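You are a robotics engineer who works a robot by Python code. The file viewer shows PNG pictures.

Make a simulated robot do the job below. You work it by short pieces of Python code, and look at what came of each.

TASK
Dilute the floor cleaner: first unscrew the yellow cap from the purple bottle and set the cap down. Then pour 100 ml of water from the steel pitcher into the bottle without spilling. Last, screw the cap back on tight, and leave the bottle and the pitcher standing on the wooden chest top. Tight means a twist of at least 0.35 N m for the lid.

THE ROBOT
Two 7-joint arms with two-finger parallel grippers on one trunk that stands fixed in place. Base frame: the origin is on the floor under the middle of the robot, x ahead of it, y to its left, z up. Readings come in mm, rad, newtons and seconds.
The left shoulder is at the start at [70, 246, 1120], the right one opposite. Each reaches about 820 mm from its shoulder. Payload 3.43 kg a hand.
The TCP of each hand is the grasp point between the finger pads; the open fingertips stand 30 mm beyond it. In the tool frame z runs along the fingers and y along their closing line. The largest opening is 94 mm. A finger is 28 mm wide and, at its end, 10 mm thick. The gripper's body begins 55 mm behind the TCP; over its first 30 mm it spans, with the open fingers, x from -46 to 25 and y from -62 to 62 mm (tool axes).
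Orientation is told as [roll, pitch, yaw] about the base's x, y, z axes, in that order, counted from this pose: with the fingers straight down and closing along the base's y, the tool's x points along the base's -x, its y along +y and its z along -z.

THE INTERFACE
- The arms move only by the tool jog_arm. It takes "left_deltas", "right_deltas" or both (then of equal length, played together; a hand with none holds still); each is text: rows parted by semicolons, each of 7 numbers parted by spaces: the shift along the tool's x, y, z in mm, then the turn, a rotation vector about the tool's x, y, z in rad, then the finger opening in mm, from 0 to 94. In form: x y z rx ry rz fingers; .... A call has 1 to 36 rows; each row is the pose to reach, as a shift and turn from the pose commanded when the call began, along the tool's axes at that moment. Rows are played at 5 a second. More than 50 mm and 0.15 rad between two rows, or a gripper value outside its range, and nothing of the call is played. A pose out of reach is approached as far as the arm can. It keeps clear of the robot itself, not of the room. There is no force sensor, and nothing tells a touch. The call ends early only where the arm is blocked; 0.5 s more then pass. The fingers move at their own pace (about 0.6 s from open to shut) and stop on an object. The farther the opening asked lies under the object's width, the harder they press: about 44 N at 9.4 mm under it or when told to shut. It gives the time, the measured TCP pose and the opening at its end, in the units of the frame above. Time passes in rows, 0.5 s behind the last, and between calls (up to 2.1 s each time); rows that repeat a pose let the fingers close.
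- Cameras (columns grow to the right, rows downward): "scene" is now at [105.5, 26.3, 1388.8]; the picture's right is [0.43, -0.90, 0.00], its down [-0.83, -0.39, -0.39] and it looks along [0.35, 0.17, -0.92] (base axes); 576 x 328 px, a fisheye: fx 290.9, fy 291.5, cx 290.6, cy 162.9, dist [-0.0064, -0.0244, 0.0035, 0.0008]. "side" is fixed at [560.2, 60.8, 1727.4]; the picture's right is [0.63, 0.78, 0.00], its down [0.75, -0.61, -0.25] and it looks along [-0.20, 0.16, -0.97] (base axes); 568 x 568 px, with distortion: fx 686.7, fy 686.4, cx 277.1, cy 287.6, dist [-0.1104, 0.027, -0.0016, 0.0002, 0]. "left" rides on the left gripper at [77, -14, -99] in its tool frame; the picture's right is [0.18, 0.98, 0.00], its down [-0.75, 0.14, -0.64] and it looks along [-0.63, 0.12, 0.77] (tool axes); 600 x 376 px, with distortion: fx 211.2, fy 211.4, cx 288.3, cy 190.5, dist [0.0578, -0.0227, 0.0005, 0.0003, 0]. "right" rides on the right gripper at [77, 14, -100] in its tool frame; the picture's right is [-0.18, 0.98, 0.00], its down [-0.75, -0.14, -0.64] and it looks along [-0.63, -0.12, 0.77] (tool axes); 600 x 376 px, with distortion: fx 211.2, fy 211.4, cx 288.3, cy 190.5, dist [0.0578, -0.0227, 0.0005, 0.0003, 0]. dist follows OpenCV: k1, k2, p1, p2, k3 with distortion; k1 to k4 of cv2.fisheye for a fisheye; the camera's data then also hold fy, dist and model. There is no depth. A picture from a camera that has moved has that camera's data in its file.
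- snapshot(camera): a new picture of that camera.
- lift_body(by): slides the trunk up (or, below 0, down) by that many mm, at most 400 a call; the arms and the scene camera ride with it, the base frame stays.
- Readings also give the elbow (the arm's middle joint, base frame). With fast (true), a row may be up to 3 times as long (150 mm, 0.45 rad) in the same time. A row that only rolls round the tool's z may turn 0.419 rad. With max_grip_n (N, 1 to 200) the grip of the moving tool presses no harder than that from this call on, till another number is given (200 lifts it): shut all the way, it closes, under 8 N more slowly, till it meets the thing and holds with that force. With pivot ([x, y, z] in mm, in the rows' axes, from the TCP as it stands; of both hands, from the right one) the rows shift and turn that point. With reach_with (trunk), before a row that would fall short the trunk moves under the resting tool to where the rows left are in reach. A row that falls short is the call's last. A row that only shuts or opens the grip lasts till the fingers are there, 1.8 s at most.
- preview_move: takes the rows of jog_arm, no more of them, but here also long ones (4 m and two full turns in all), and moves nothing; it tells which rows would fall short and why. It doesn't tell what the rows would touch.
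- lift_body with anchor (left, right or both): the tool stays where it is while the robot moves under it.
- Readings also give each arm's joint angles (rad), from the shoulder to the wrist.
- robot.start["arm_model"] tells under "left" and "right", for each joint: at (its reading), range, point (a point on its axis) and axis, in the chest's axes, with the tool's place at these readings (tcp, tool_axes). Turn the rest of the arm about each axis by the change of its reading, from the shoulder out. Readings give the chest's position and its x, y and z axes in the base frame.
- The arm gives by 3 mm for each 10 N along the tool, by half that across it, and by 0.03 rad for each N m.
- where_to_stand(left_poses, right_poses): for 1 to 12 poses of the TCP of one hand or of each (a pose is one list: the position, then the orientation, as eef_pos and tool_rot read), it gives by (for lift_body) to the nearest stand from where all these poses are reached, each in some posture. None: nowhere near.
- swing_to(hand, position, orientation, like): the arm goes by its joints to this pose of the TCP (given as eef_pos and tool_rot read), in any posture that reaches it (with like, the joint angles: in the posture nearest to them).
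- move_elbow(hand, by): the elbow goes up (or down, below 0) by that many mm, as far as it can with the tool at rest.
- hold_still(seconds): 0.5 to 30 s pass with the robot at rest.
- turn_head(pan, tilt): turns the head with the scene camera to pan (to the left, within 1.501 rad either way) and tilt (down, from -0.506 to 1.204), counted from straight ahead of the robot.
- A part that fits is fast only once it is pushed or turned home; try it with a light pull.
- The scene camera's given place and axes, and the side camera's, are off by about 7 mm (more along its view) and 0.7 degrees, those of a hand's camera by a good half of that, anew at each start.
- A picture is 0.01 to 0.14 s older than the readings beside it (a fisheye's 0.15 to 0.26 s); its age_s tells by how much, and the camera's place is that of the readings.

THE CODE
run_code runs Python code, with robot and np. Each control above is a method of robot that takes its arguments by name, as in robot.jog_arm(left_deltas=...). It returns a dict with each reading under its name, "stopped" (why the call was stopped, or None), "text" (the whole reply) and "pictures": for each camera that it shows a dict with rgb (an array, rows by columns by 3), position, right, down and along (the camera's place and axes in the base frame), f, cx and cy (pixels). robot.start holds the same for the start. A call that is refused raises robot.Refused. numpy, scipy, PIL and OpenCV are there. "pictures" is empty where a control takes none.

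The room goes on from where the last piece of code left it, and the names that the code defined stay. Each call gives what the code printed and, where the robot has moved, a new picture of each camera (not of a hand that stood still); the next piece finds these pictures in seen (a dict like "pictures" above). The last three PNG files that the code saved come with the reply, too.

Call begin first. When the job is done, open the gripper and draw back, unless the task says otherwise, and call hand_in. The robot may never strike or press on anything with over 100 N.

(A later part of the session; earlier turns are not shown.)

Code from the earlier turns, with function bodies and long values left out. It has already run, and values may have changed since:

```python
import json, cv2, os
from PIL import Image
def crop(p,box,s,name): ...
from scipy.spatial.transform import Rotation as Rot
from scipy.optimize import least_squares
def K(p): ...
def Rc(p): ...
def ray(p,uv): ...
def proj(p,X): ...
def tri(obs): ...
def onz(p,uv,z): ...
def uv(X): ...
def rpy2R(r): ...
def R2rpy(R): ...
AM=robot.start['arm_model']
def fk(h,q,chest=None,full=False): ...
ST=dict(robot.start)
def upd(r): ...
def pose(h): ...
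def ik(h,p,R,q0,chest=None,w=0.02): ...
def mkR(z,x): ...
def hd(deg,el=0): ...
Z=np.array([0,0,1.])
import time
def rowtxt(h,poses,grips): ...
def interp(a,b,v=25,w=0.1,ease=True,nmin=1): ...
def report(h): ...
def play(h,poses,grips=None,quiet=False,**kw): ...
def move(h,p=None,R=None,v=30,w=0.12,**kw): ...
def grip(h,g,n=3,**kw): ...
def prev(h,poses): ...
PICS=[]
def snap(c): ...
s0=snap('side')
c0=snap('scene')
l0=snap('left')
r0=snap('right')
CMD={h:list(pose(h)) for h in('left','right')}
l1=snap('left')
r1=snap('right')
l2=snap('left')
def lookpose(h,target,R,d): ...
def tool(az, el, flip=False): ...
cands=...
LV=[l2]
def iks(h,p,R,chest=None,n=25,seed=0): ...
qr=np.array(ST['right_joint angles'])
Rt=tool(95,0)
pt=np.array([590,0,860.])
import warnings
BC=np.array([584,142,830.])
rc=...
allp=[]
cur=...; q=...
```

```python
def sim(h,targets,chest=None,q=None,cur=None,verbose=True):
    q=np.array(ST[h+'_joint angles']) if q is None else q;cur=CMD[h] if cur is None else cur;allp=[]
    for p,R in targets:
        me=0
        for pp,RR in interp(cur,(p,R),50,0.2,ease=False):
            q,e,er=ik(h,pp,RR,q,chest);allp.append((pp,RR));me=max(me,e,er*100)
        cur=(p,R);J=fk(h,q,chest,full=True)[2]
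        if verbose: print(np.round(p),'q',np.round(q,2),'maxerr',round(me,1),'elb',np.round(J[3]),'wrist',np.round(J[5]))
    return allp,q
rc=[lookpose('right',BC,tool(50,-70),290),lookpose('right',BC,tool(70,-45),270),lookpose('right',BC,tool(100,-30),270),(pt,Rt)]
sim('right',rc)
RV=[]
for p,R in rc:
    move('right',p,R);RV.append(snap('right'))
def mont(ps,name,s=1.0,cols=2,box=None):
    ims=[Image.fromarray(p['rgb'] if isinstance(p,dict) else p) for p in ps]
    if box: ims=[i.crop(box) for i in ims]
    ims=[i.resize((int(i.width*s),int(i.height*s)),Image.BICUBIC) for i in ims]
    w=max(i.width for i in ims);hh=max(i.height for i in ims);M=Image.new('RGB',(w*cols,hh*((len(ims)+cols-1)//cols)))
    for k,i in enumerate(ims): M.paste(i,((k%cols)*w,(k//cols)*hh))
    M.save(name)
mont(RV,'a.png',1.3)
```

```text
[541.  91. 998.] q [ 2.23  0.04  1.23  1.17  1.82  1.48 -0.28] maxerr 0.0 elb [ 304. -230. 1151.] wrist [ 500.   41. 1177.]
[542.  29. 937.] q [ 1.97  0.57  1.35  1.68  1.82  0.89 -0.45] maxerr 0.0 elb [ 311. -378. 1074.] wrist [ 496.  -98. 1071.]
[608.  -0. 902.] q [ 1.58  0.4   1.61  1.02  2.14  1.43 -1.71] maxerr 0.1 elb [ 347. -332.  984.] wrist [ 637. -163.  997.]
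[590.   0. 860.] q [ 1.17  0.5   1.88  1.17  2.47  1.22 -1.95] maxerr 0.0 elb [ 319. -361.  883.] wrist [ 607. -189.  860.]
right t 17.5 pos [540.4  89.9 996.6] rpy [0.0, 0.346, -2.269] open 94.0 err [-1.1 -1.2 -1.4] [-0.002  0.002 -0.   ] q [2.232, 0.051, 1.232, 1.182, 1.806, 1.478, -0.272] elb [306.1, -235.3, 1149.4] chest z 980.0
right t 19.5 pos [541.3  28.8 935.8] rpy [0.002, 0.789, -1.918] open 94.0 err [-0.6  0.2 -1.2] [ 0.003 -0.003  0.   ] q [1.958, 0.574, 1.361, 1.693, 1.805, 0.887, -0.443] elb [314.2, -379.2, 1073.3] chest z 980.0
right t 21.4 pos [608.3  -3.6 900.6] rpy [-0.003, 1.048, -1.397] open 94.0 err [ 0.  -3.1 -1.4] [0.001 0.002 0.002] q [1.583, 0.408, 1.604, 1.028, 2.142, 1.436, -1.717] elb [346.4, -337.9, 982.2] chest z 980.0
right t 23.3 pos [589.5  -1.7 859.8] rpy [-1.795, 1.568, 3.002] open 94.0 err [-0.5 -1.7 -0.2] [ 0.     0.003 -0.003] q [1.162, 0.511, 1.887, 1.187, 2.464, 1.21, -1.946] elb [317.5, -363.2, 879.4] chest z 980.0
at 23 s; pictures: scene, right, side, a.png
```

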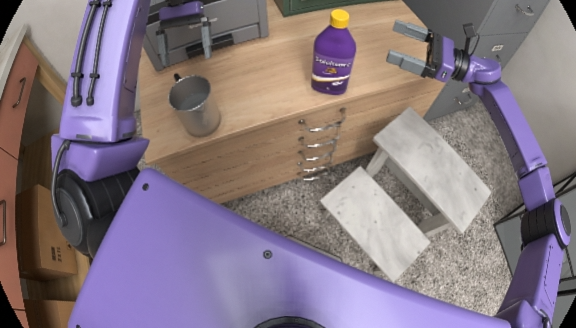

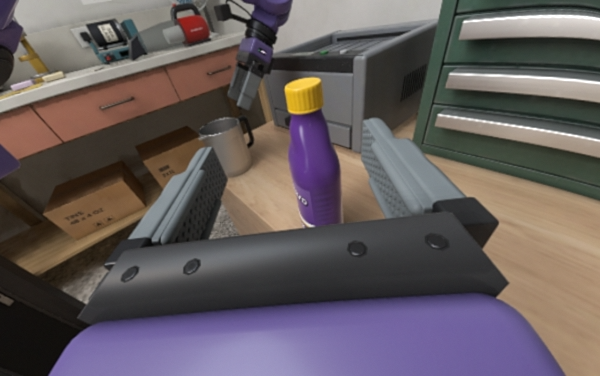

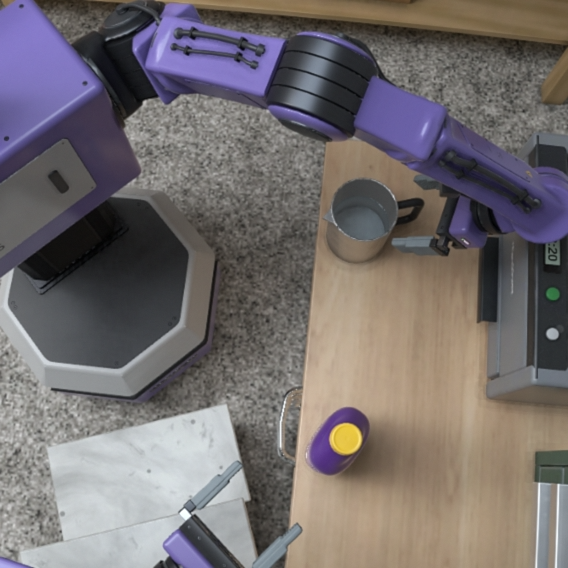

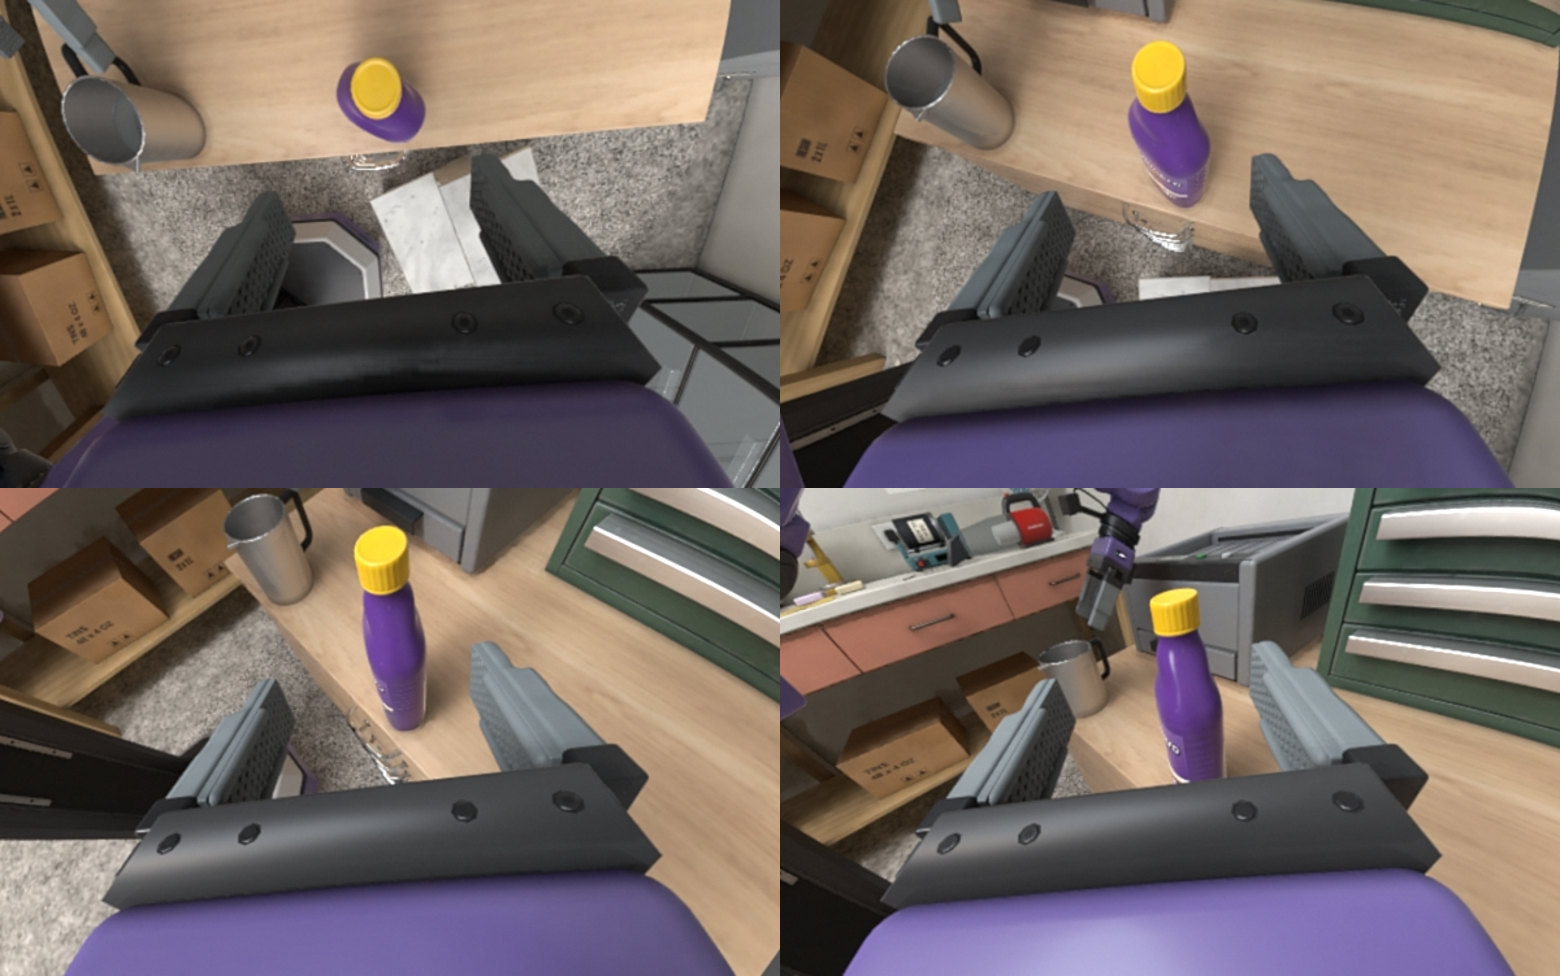

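```python
def down(yaw): return rpy2R([0,0,np.radians(yaw)])
tg=[(np.array([430,400,930.]),down(20)),(np.array([584,142,950.]),down(0))]
a,q=sim('left',tg+[(np.array([584,142,950.]),down(y)) for y in (90,170,90,0,-90,-150)])
for p,R in tg: move('left',p,R)
LB=[snap('left')]
```

```text
[430. 400. 930.] q [ 2.79 -0.23 -0.62  1.89  0.8  -1.33 -0.02] maxerr 0.0 elb [ 192.  196. 1240.] wrist [ 430.  400. 1120.]
[584. 142. 950.] q [ 2.52 -0.38 -0.19  1.21  0.92 -1.62  0.45] maxerr 0.0 elb [ 251.  143. 1184.] wrist [ 584.  142. 1140.]
[584. 142. 950.] q [ 2.52 -0.38 -0.19  1.21  0.92 -1.62  2.02] maxerr 0.0 elb [ 251.  143. 1184.] wrist [ 584.  142. 1140.]
[584. 142. 950.] q [ 2.64 -0.38 -0.2   1.43  1.01 -1.36  2.98] maxerr 27.3 elb [ 226.  144. 1204.] wrist [ 553.  174. 1133.]
[584. 142. 950.] q [ 2.54 -0.28 -0.05  1.21  0.74 -1.58  2.09] maxerr 15.0 elb [ 253.  168. 1192.] wrist [ 584.  142. 1140.]
[584. 142. 950.] q [ 2.52 -0.06  0.23  1.21  0.37 -1.56  0.71] maxerr 0.0 elb [ 263.  221. 1197.] wrist [ 584.  142. 1140.]
[584. 142. 950.] q [ 2.42  0.17  0.58  1.21 -0.   -1.65 -0.61] maxerr 0.0 elb [ 280.  279. 1179.] wrist [ 584.  142. 1140.]
[584. 142. 950.] q [ 2.3   0.3   0.83  1.21 -0.21 -1.76 -1.48] maxerr 0.0 elb [ 294.  311. 1154.] wrist [ 584.  142. 1140.]
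left t 25.7 pos [429.5 397.3 929.2] rpy [0.002, -0.003, 0.347] open 93.8 err [-0.5 -2.7 -0.8] [ 0.003 -0.002 -0.002] q [2.801, -0.232, -0.613, 1.901, 0.789, -1.312, -0.021] elb [189.3, 196.8, 1240.6] chest z 979.6
left t 29.4 pos [582.7 141.2 948.5] rpy [0.005, -0.002, 0.0] open 93.8 err [-1.3 -0.8 -1.5] [ 0.005 -0.002  0.   ] q [2.539, -0.216, 0.04, 1.213, 0.616, -1.566, 0.579] elb [253.7, 184.7, 1196.2] chest z 979.1
at 29 s; pictures: scene, right, left, side
```

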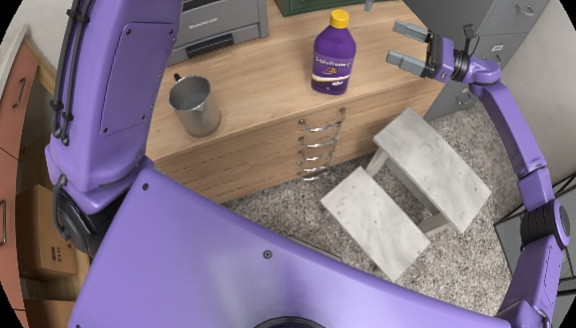

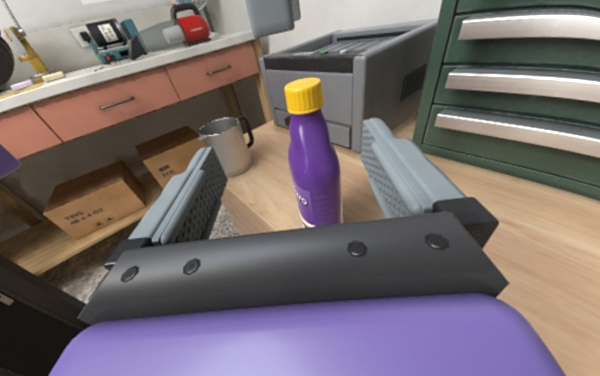

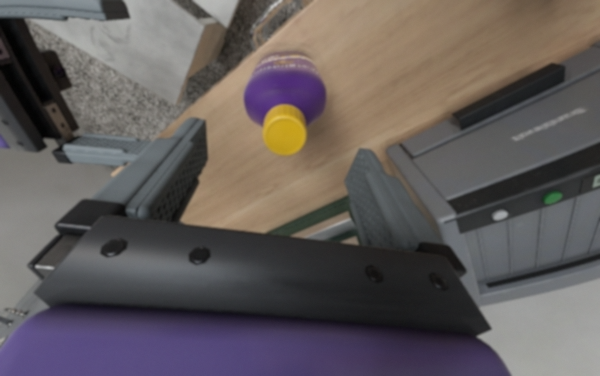

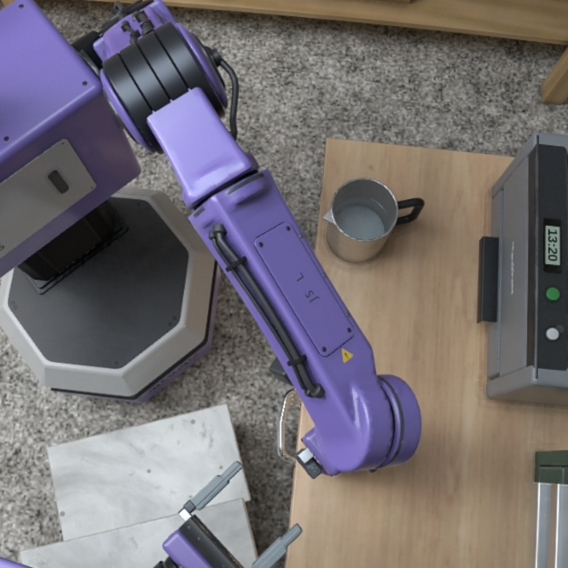

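```python
def roll_poses(h,deg,step=0.25,c=None,dz=0):
    p0,Ra=CMD[h];c=p0 if c is None else np.array(c,float);n=max(2,int(np.ceil(abs(np.radians(deg))/step)));out=[]
    for i in range(1,n+1):
        Rz=Rot.from_euler('z',deg*i/n,degrees=True).as_matrix();out.append((c+Rz@(p0-c)+Z*dz*i/n,Rz@Ra))
    return out
for d in (90,-180,-85):
    play('left',roll_poses('left',d,0.35));robot.hold_still(seconds=0.5);LB.append(snap('left'));report('left')
mont(LB,'a.png',4,box=(210,30,370,190))
```

```text
left t 31.0 pos [584.  142.  948.6] rpy [0.003, -0.003, 1.576] open 93.8 err [ 0.   0.  -1.4] [0.003 0.003 0.005] q [2.532, -0.208, 0.047, 1.206, 0.609, -1.567, 2.157] elb [255.9, 187.2, 1195.9] chest z 979.9
left t 31.0 pos [584.  142.  948.6] rpy [0.003, -0.003, 1.576] open 93.8 err [ 0.   0.  -1.4] [0.003 0.003 0.005] q [2.532, -0.208, 0.047, 1.206, 0.609, -1.567, 2.157] elb [255.9, 187.2, 1195.9] chest z 979.9
left t 33.8 pos [584.2 141.8 948.5] rpy [0.001, 0.0, -1.578] open 93.8 err [ 0.2 -0.2 -1.5] [-0.    -0.001 -0.007] q [2.353, 0.248, 0.719, 1.208, -0.127, -1.705, -0.517] elb [288.0, 297.5, 1164.2] chest z 979.1
left t 33.8 pos [584.2 141.8 948.5] rpy [0.001, 0.0, -1.578] open 93.8 err [ 0.2 -0.2 -1.5] [-0.    -0.001 -0.007] q [2.353, 0.248, 0.719, 1.208, -0.127, -1.705, -0.517] elb [288.0, 297.5, 1164.2] chest z 979.1
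left t 35.8 pos [583.6 142.6 948.8] rpy [-0.004, -0.004, -3.055] open 93.8 err [-0.4  0.6 -1.2] [ 0.004  0.004 -0.001] q [2.162, 0.391, 1.087, 1.211, -0.372, -1.911, -1.756] elb [309.1, 331.3, 1123.3] chest z 979.2
left t 35.8 pos [583.6 142.6 948.8] rpy [-0.004, -0.004, -3.055] open 93.8 err [-0.4  0.6 -1.2] [ 0.004  0.004 -0.001] q [2.162, 0.391, 1.087, 1.211, -0.372, -1.911, -1.756] elb [309.1, 331.3, 1123.3] chest z 979.2
at 36 s; pictures: scene, left, side, a.png
```

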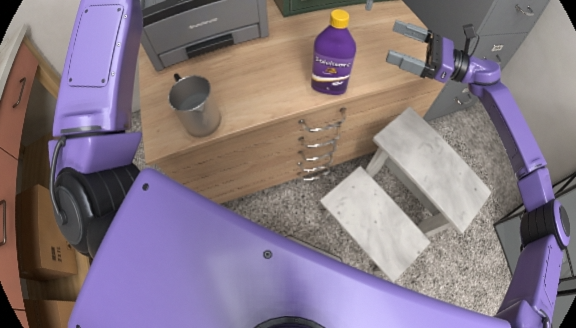

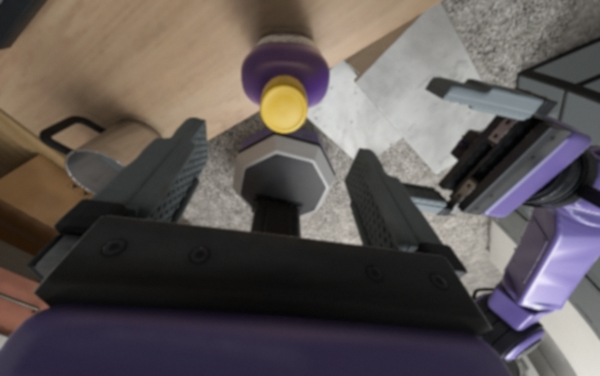

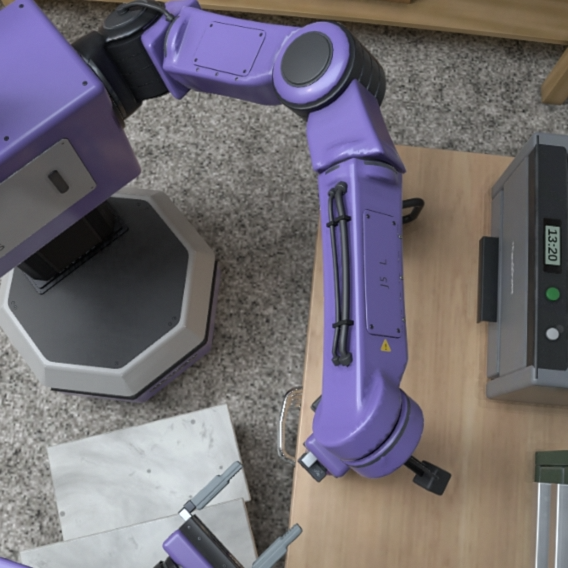

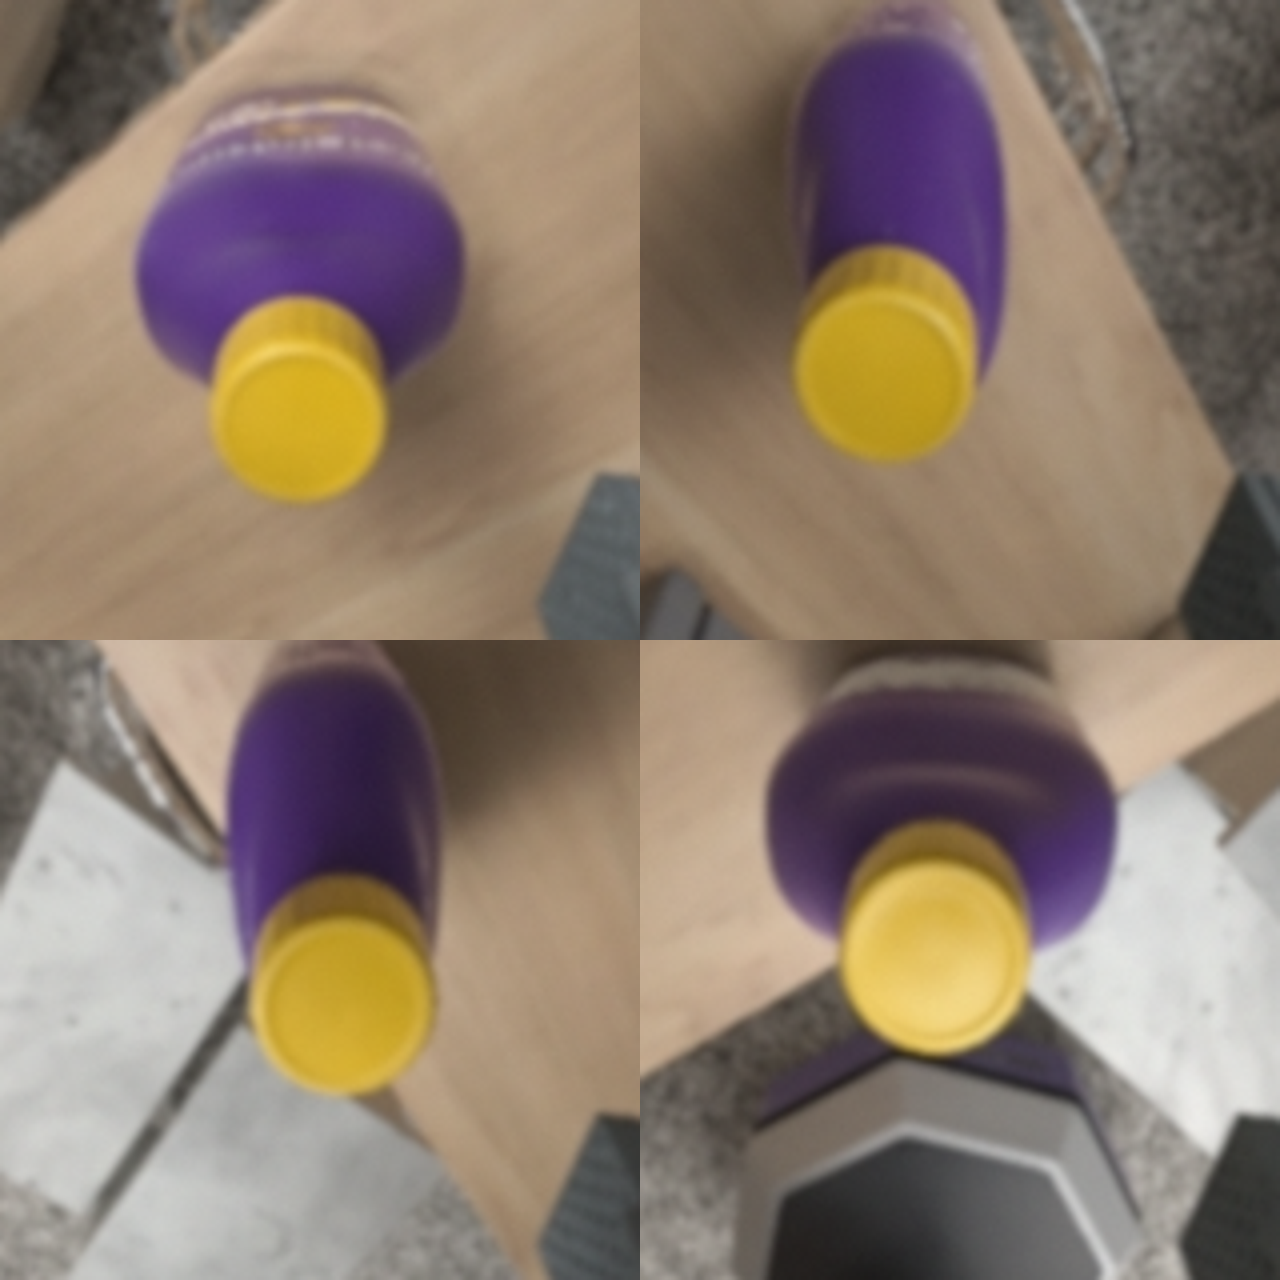

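```python
from scipy import ndimage as ndi
from scipy.spatial import ConvexHull
def circ(c,r,n=72,a=Z):
    a=np.array(a,float);e1=np.cross([0,1,0],a);e1/=np.linalg.norm(e1);e2=np.cross(a,e1);t=np.linspace(0,2*np.pi,n,endpoint=False)
    return np.array(c,float)+r*(np.cos(t)[:,None]*e1+np.sin(t)[:,None]*e2)
def samp(img,pts,order=1): return ndi.map_coordinates(img,[pts[...,1],pts[...,0]],order=order,mode='nearest')
def cap_edge(p,cuv):
    im=p['rgb'].astype(float);y=(im[...,0]+im[...,1])/2-im[...,2]
    s=y/((im[...,0]+im[...,1])/2+10)
    m=(s>0.5)&(im[...,0]>60);m=ndi.binary_fill_holes(ndi.binary_closing(m,iterations=1));lab,n=ndi.label(m)
    cy,cx=int(round(cuv[1])),int(round(cuv[0]));sub=lab[max(0,cy-8):cy+8,max(0,cx-8):cx+8]
    if not sub.any(): return None
    k=np.bincount(sub[sub>0]).argmax();m=ndi.binary_fill_holes(lab==k)
    cs=max(cv2.findContours(m.astype(np.uint8),cv2.RETR_EXTERNAL,cv2.CHAIN_APPROX_NONE)[0],key=len)[:,0].astype(float)
    c=cs.mean(0);out=[]
    g=ndi.gaussian_filter(y,0.6)
    for q in cs[::3]:
        d=(q-c)/np.linalg.norm(q-c);t=np.arange(-3,3.01,.1);v=samp(g,q+t[:,None]*d,3);gr=-np.gradient(v);i=gr.argmax()
        if 2<i<len(t)-3: out.append(q+t[i]*d)
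    return np.array(out)
def polydist(pts,poly):
    a=poly;b=np.roll(poly,-1,0);ab=b-a
    t=np.clip(((pts[:,None]-a)*ab).sum(-1)/(ab*ab).sum(-1),0,1);cl=a+t[...,None]*ab;d=np.linalg.norm(pts[:,None]-cl,axis=-1);i=d.argmin(1)
    area=np.sum(a[:,0]*b[:,1]-a[:,1]*b[:,0]);n=np.c_[ab[:,1],-ab[:,0]]*np.sign(area)
    return d[np.arange(len(pts)),i]*np.sign(((pts-a[i])*n[i]).sum(-1))
def hull(P): return P[ConvexHull(P).vertices]
def ridge(p,poly,w=4):
    g=ndi.gaussian_filter(p['rgb'].astype(float).mean(-1),0.5);out=[]
    T=np.roll(poly,-1,0)-np.roll(poly,1,0);N=np.c_[T[:,1],-T[:,0]];N/=np.linalg.norm(N,axis=1)[:,None]
    t=np.arange(-w,w+.01,.1)
    for q,n in zip(poly,N):
        if not(w+2<q[0]<g.shape[1]-w-2 and w+2<q[1]<g.shape[0]-w-2): continue
        f=lambda o:samp(g,q+(t+o)[:,None]*n,3)
        v=f(0)-np.maximum(f(1.6),f(-1.6));i=v.argmax()
        v2=f(0)-(f(1.3)+f(-1.3))/2;j=max(0,i-8)+v2[max(0,i-8):i+9].argmax()
        if v[i]>5 and 1<j<len(t)-2: out.append(q+t[j]*n)
    return np.array(out)
def draw(p,curves=(),pts=(),box=None,s=4,name=None):
    im=p['rgb'];box=box or (0,0,im.shape[1],im.shape[0]);x0,y0,x1,y1=[int(b) for b in box]
    im=np.array(Image.fromarray(im).crop((x0,y0,x1,y1)).resize((int((x1-x0)*s),int((y1-y0)*s)),Image.BICUBIC))
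    cols=[(255,0,0),(0,255,0),(0,200,255),(255,0,255),(255,255,0)]
    for k,c in enumerate(curves):
        for u in np.atleast_2d(proj(p,c)):
            cv2.circle(im,(int(np.clip((u[0]+.5-x0)*s,-1e4,1e4)),int(np.clip((u[1]+.5-y0)*s,-1e4,1e4))),1 if np.array(c).size>3 else 3,cols[k%5],-1)
    for u in pts: cv2.circle(im,(int((u[0]+.5-x0)*s),int((u[1]+.5-y0)*s)),1,(0,0,255),-1)
    if name: Image.fromarray(im).save(name)
    return im
def boxat(p,X,hw): u=proj(p,X);return (u[0]-hw,u[1]-hw,u[0]+hw,u[1]+hw)
capP=[s0,c0,l0,r0]+RV+LB
capE={p['id']:cap_edge(p,proj(p,[584,142,875])) for p in capP}
print({k:(None if v is None else len(v)) for k,v in capE.items()})
mont([draw(p,[circ([584,142,879],20)],capE[p['id']] if capE[p['id']] is not None else [],boxat(p,[584,142,870],40),4) for p in capP],'a.png',cols=4)
rimP=[s0,c0,l0]+LV+RV[:3]
mont([draw(p,[circ([348,394,755],46.5)],[],boxat(p,[348,394,755],80),2.4) for p in rimP],'b.png',cols=4)
```

```text
{0: 18, 1: 16, 2: 22, 3: 16, 10: 39, 11: 45, 12: 47, 13: 39, 14: 44, 15: 44, 16: 40, 17: 33}
at 36 s; pictures: a.png, b.png
```

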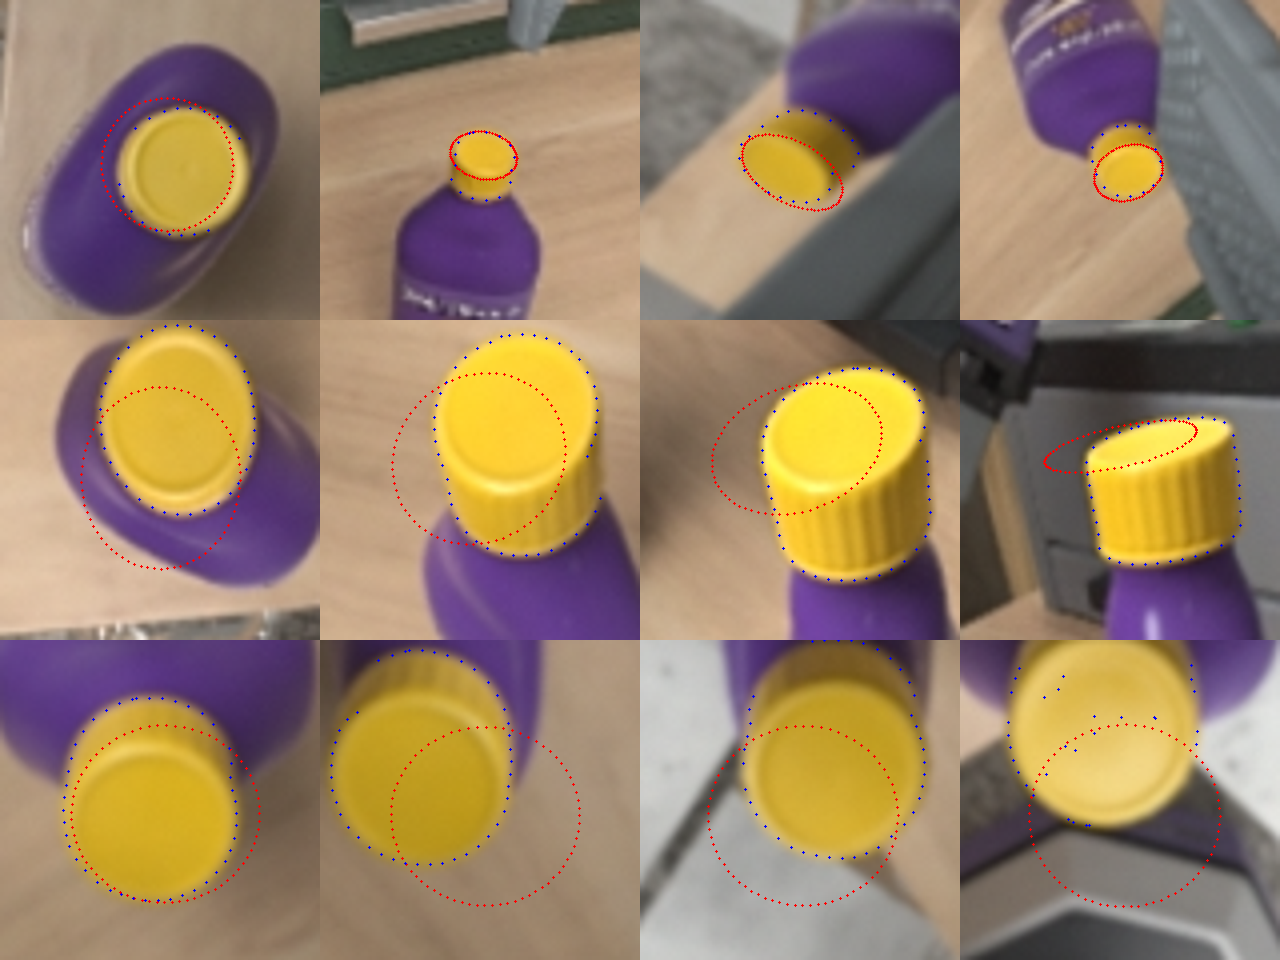

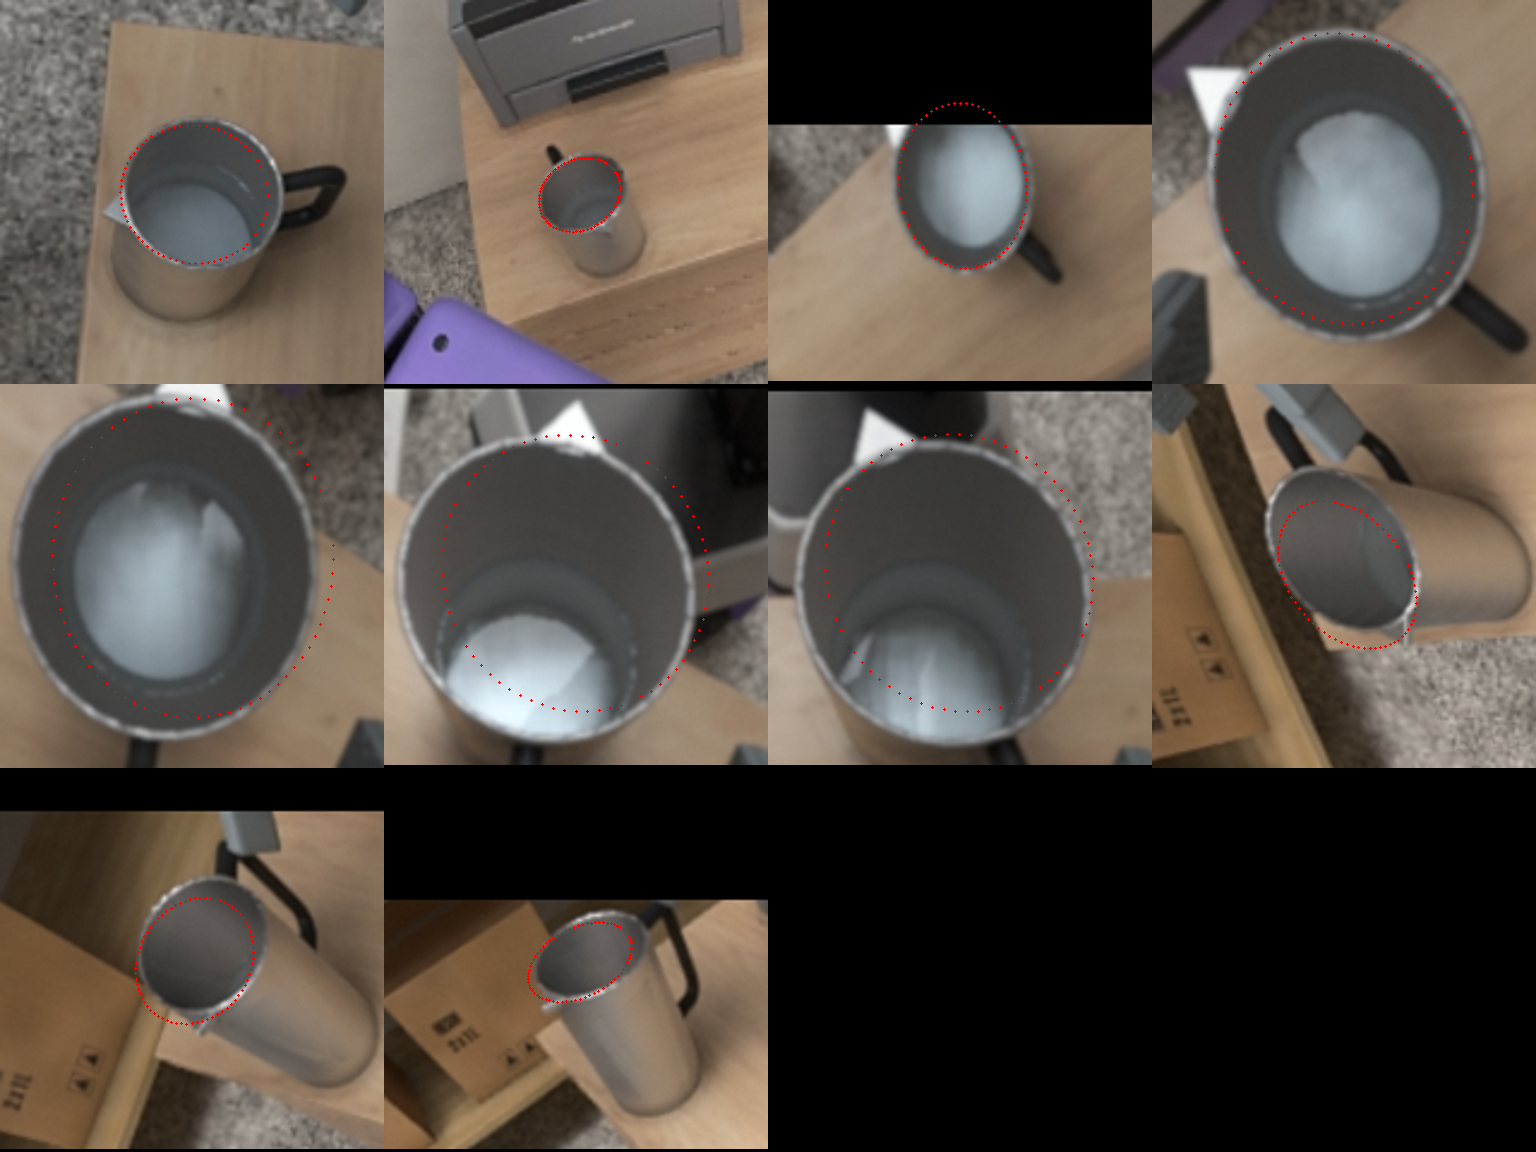

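```python
def rim_pts(p,c,r,sh=14):
    g=ndi.gaussian_filter(p['rgb'].astype(float).mean(-1),0.6);rid=np.clip(g-ndi.grey_opening(g,size=(5,5)),0,30)
    best=None
    for rr in (r-1,r,r+1,r+2):
        P=proj(p,circ(c,rr,90));ok=(P[:,1]>sh)&(P[:,0]>sh);P=P[ok]
        dx,dy=np.meshgrid(np.arange(-sh,sh+.1,.5),np.arange(-sh,sh+.1,.5));D=np.stack([dx,dy],-1).reshape(-1,2)
        sc=np.sqrt(samp(rid,P[None]+D[:,None])).mean(1);i=sc.argmax()
        if best is None or sc[i]>best[0]: best=(sc[i],rr,D[i])
    return ridge(p,proj(p,circ(c,best[1],60))+best[2],3)
rimP=[s0,c0]+LV+RV[:3]
rimE={p['id']:rim_pts(p,[355,396,757],48.5) for p in rimP}
mont([draw(p,[],rimE[p['id']],boxat(p,[355,396,755],80),2.4) for p in rimP],'b.png',cols=3)
# SIFT matches
sift=cv2.SIFT_create(contrastThreshold=0.02,enable_precise_upscale=True)
def handmask(p):
    m=np.ones(p['rgb'].shape[:2],np.uint8)*255
    if p['cam']=='left': cv2.fillPoly(m,[np.array([(20,376),(25,255),(60,200),(110,175),(150,135),(195,110),(214,120),(212,170),(195,215),(345,230),(338,175),(358,140),(385,155),(420,205),(470,260),(500,330),(525,376)])],0)
    if p['cam']=='right': cv2.fillPoly(m,[np.array([(35,376),(75,315),(105,250),(165,180),(205,140),(222,150),(232,180),(215,232),(372,212),(357,170),(357,115),(385,112),(415,135),(480,190),(505,220),(515,285),(580,376)])],0)
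    return m
def feats(p):
    if 'kp' not in p:
        k,d=sift.detectAndCompute(cv2.cvtColor(p['rgb'],cv2.COLOR_RGB2GRAY),handmask(p));p['kp']=np.array([x.pt for x in k]);p['de']=d
    return p['kp'],p['de']
def tri2(pa,ua,pb,ub):
    da=np.atleast_2d(ray(pa,ua));db=np.atleast_2d(ray(pb,ub));w=pa['position']-pb['position']
    b=(da*db).sum(1);d=da@w;e=db@w;den=1-b*b+1e-12;s=(b*e-d)/den;t=(e-b*d)/den
    A=pa['position']+s[:,None]*da;B=pb['position']+t[:,None]*db
    n=np.cross(da,db);n/=np.linalg.norm(n,axis=1)[:,None]
    err=((A-B)*n).sum(1)/np.sqrt((s/pa['f'])**2+(t/pb['f'])**2)
    return (A+B)/2,err,s,t
allP=[s0,c0,l0,r0,l1,r1]+LV+RV+LB
MT=[]
for i,a in enumerate(allP):
    for b in allP[i+1:]:
        ka,da=feats(a);kb,db=feats(b);ms=[m for m,n in cv2.BFMatcher().knnMatch(da,db,k=2) if m.distance<0.72*n.distance]
        if len(ms)<2: continue
        ua=ka[[m.queryIdx for m in ms]];ub=kb[[m.trainIdx for m in ms]]
        X,err,s,t=tri2(a,ua,b,ub);ok=(abs(err)<5)&(s>150)&(t>150)&(X[:,2]>-60)&(X[:,2]<900)
        if ok.sum()>=3: MT.append((a['id'],ua[ok][:40],b['id'],ub[ok][:40]))
print([(a,b,len(u)) for a,u,b,_ in MT])
```

```text
[(0, 1, 11), (0, 2, 10), (0, 3, 24), (0, 4, 8), (0, 5, 34), (0, 6, 20), (0, 7, 40), (0, 8, 40), (0, 9, 40), (0, 10, 31), (0, 11, 40), (0, 12, 20), (0, 14, 3), (0, 15, 7), (0, 16, 10), (1, 2, 20), (1, 3, 40), (1, 4, 17), (1, 5, 40), (1, 6, 12), (1, 10, 7), (1, 11, 7), (1, 12, 7), (1, 14, 7), (1, 16, 4), (2, 3, 5), (2, 4, 40), (2, 5, 4), (2, 6, 40), (3, 4, 4), (3, 5, 40), (3, 6, 12), (3, 10, 5), (3, 11, 5), (3, 12, 3), (3, 13, 4), (3, 14, 18), (3, 16, 3), (4, 5, 5), (4, 6, 40), (4, 14, 3), (5, 6, 12), (5, 9, 5), (5, 10, 9), (5, 11, 6), (5, 12, 7), (5, 14, 17), (5, 16, 3), (6, 7, 8), (6, 9, 18), (6, 10, 3), (6, 11, 4), (6, 16, 5), (7, 8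, 40), (7, 9, 40), (7, 10, 16), (7, 11, 40), (7, 12, 29), (7, 13, 4), (7, 15, 40), (8, 9, 40), (8, 10, 21), (8, 11, 40), (8, 12, 39), (8, 13, 3), (8, 15, 26), (9, 10, 18), (9, 11, 40), (9, 12, 24), (9, 15, 16), (10, 11, 40), (10, 12, 39), (10, 16, 12), (10, 17, 17), (11, 12, 40), (11, 15, 24), (12, 13, 22), (12, 15, 40), (13, 15, 15), (14, 15, 4), (16, 17, 5)]
at 36 s; pictures: b.png
```

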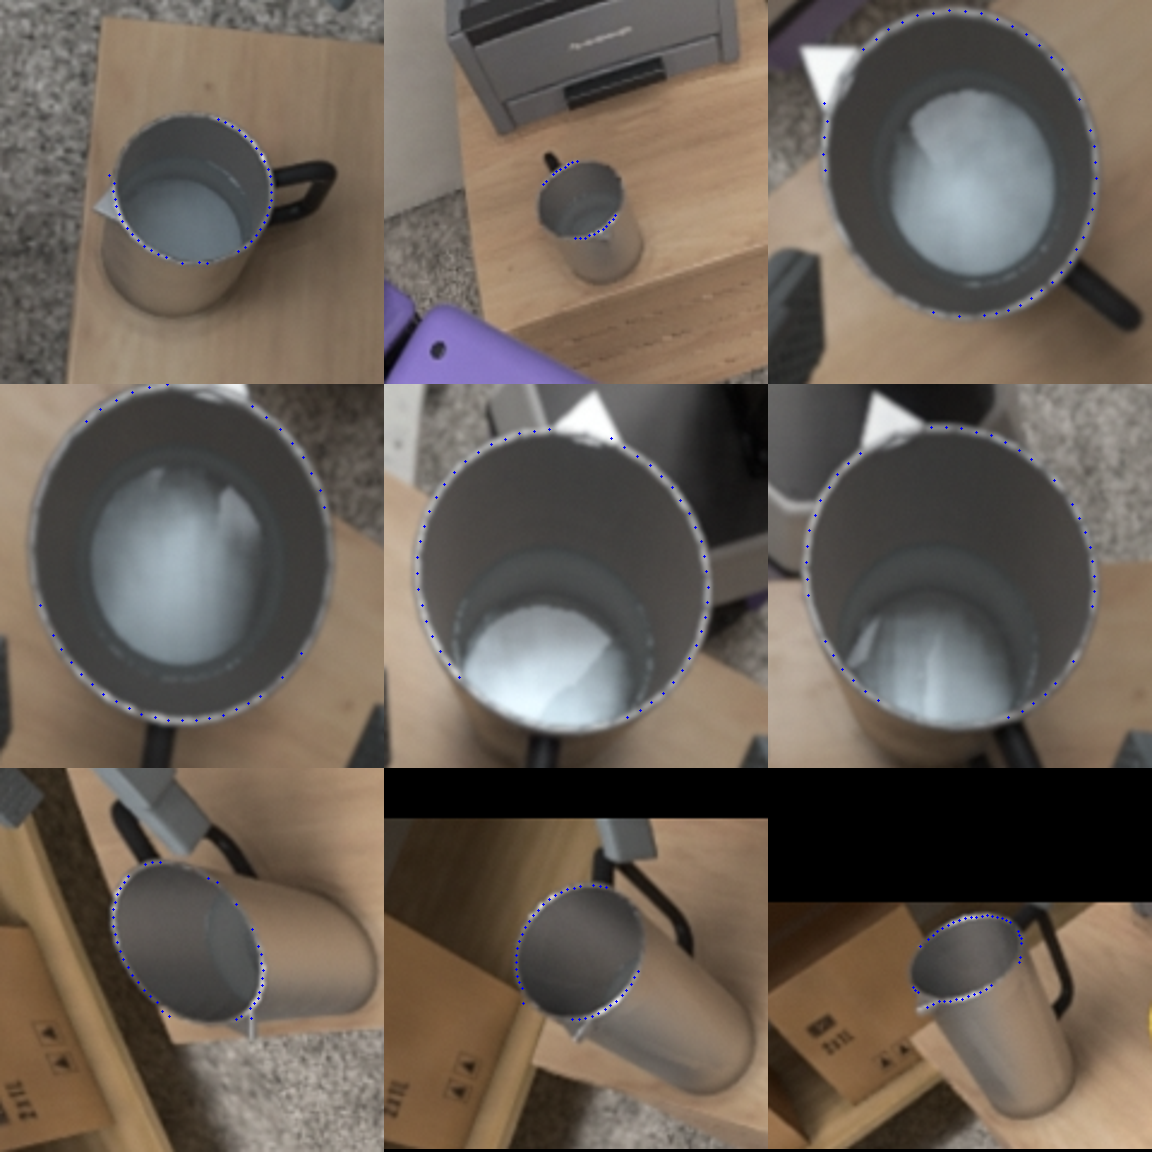

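```python
CAMS=['left','right','scene','side']
CAL={c:np.zeros(6) for c in CAMS}
def adj(p,d,e=None):
    R=Rc(p);d=d if e is None else d+e
    R2=Rot.from_rotvec(d[3:]).as_matrix()@R
    q=dict(p);q['position']=p['position']+d[:3]@R;q['right'],q['down'],q['along']=R2;return q
def cal(p): return adj(p,CAL[p['cam']],PE.get(p.get('id')))
PE={}
ids=[p['id'] for p in allP]
def unpack(x):
    c={k:x[6*i:6*i+6]*np.r_[1,1,1,.001,.001,.001] for i,k in enumerate(CAMS)}
    e={k:x[33+6*i:39+6*i]*np.r_[1,1,1,.001,.001,.001] for i,k in enumerate(ids)}
    return c,x[24:29],x[29:33],e
def capmodel(cp): return np.r_[circ([cp[0],cp[1],cp[2]],cp[4]-1.0,48),circ([cp[0],cp[1],cp[2]-1.5],cp[4],48),circ([cp[0],cp[1],cp[3]],cp[4],48)]
def resid(x,det=False):
    c,cp,rp,e=unpack(x);Q={i:adj(PICS[i],c[PICS[i]['cam']],e[i]) for i in ids};out={}
    for i,pts in capE.items(): out['cap%d'%i]=polydist(pts,hull(proj(Q[i],capmodel(cp))))/0.6
    for i,pts in rimE.items(): out['rim%d'%i]=polydist(pts,proj(Q[i],circ(rp[:3],rp[3],120)))/0.6
    out['m']=np.concatenate([tri2(Q[a],ua,Q[b],ub)[1] for a,ua,b,ub in MT])/0.6
    out['pr']=np.r_[x[:12]/np.tile([2.5,2.5,2.5,4.5,4.5,4.5],2),x[12:24]/np.tile([4,4,7,8,8,8],2)]
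    out['pe']=x[33:]/np.tile([.5,.5,.5,1.5,1.5,1.5],len(ids))*2
    if det: return out
    def rob(r): return np.sign(r)*np.sqrt(np.log1p(r*r))
    return np.concatenate([v if k in('pr','pe') else rob(v) for k,v in out.items()])
x0=np.zeros(33+6*len(ids));x0[24:29]=[593,142,880,853,20];x0[29:33]=[355,396,757,48.5]
t=time.time()
sol=least_squares(resid,x0,diff_step=None,max_nfev=14);print(time.time()-t)
c,cp,rp,e=unpack(sol.x)
for k in c: print(k,c[k][:3],np.degrees(c[k][3:]))
print('cap',cp,'rim',rp)
print({k:round(float(np.median(abs(v))*0.6),2) for k,v in resid(sol.x,True).items()})
cov=np.linalg.inv(sol.jac.T@sol.jac);print(np.sqrt(np.diag(cov))[:33])
CAL=c;PE=e
```

```text
98.88620090484619
left [3.44  2.504 8.525] [ 0.115 -0.224  0.116]
right [-0.144  2.626  6.939] [ 0.048 -0.153  0.092]
scene [ 0.838  2.472 -2.586] [-0.192  0.204 -0.185]
side [-0.748 -1.8    0.774] [ 0.355 -0.224 -0.234]
cap [593.493 144.768 872.493 848.105  19.103] rim [355.525 400.647 746.006  50.187]
{'cap0': 0.11, 'cap1': 0.2, 'cap2': 0.25, 'cap3': 0.14, 'cap10': 0.12, 'cap11': 0.29, 'cap12': 0.16, 'cap13': 0.13, 'cap14': 0.21, 'cap15': 0.22, 'cap16': 0.47, 'cap17': 0.73, 'rim0': 0.1, 'rim1': 0.11, 'rim6': 0.15, 'rim7': 0.21, 'rim8': 0.1, 'rim9': 0.19, 'rim10': 0.14, 'rim11': 0.12, 'rim12': 0.16, 'm': 0.1, 'pr': 0.27, 'pe': 0.21}
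[0.158 0.272 0.48  0.569 0.484 0.726 0.246 0.349 0.528 0.636 0.482 0.691 1.29  1.543 1.427 1.796 1.402 1.494 0.84  0.764 1.166 0.975 1.029 1.077
 0.147 0.14  0.34  0.344 0.06  0.186 0.203 0.398 0.086]
at 36 s; pictures: none, as the robot has not moved
```

```python
zs=[];zs0=[];Xs=[]
for a,ua,b,ub in MT:
    X,err,s,t=tri2(cal(PICS[a]),ua,cal(PICS[b]),ub);X0=tri2(PICS[a],ua,PICS[b],ub)[0]
    base=np.linalg.norm(PICS[a]['position']-PICS[b]['position'])
    if base>250:
        ok=abs(err)<0.5;zs+=list(X[ok,2]);zs0+=list(X0[ok,2])
zs=np.array(zs);zs0=np.array(zs0);f=abs(zs)<40
print('floor',f.sum(),np.median(zs[f]),np.percentile(zs[f],[25,75]),'uncal',np.median(zs0[f]))
print(np.sort(zs[(zs>600)&(zs<660)]).round(1))
def toolpose(p,h): return np.array(p['st'][h+'_eef_pos']),rpy2R(p['st'][h+'_tool_rot'])
ims=[]
for p,h in((LB[0],'left'),(RV[1],'right')):
    T,R=toolpose(p,h)
    cs=[T+np.array([[x,s*47,30] for x in np.arange(-14,14.1,2)])@R.T for s in(-1,1)]+[T+np.array([[14,s*47,z] for z in np.arange(-50,31,5)])@R.T for s in(-1,1)]
    ims+= [draw(adj(p,CAL[h]),cs,box=(150,100,450,240),s=4),draw(p,cs,box=(150,100,450,240),s=4)]
mont(ims[:2],'a.png',cols=1);mont(ims[2:],'b.png',cols=1)
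```

```text
floor 709 4.613717840113225 [1.305 8.116] uncal 12.33693860068729
[606.8 616.2 621.5 621.6 621.8 622.3 624.4 635.9 637.7 638.5 638.8 650.  659.4]
at 36 s; pictures: a.png, b.png
```

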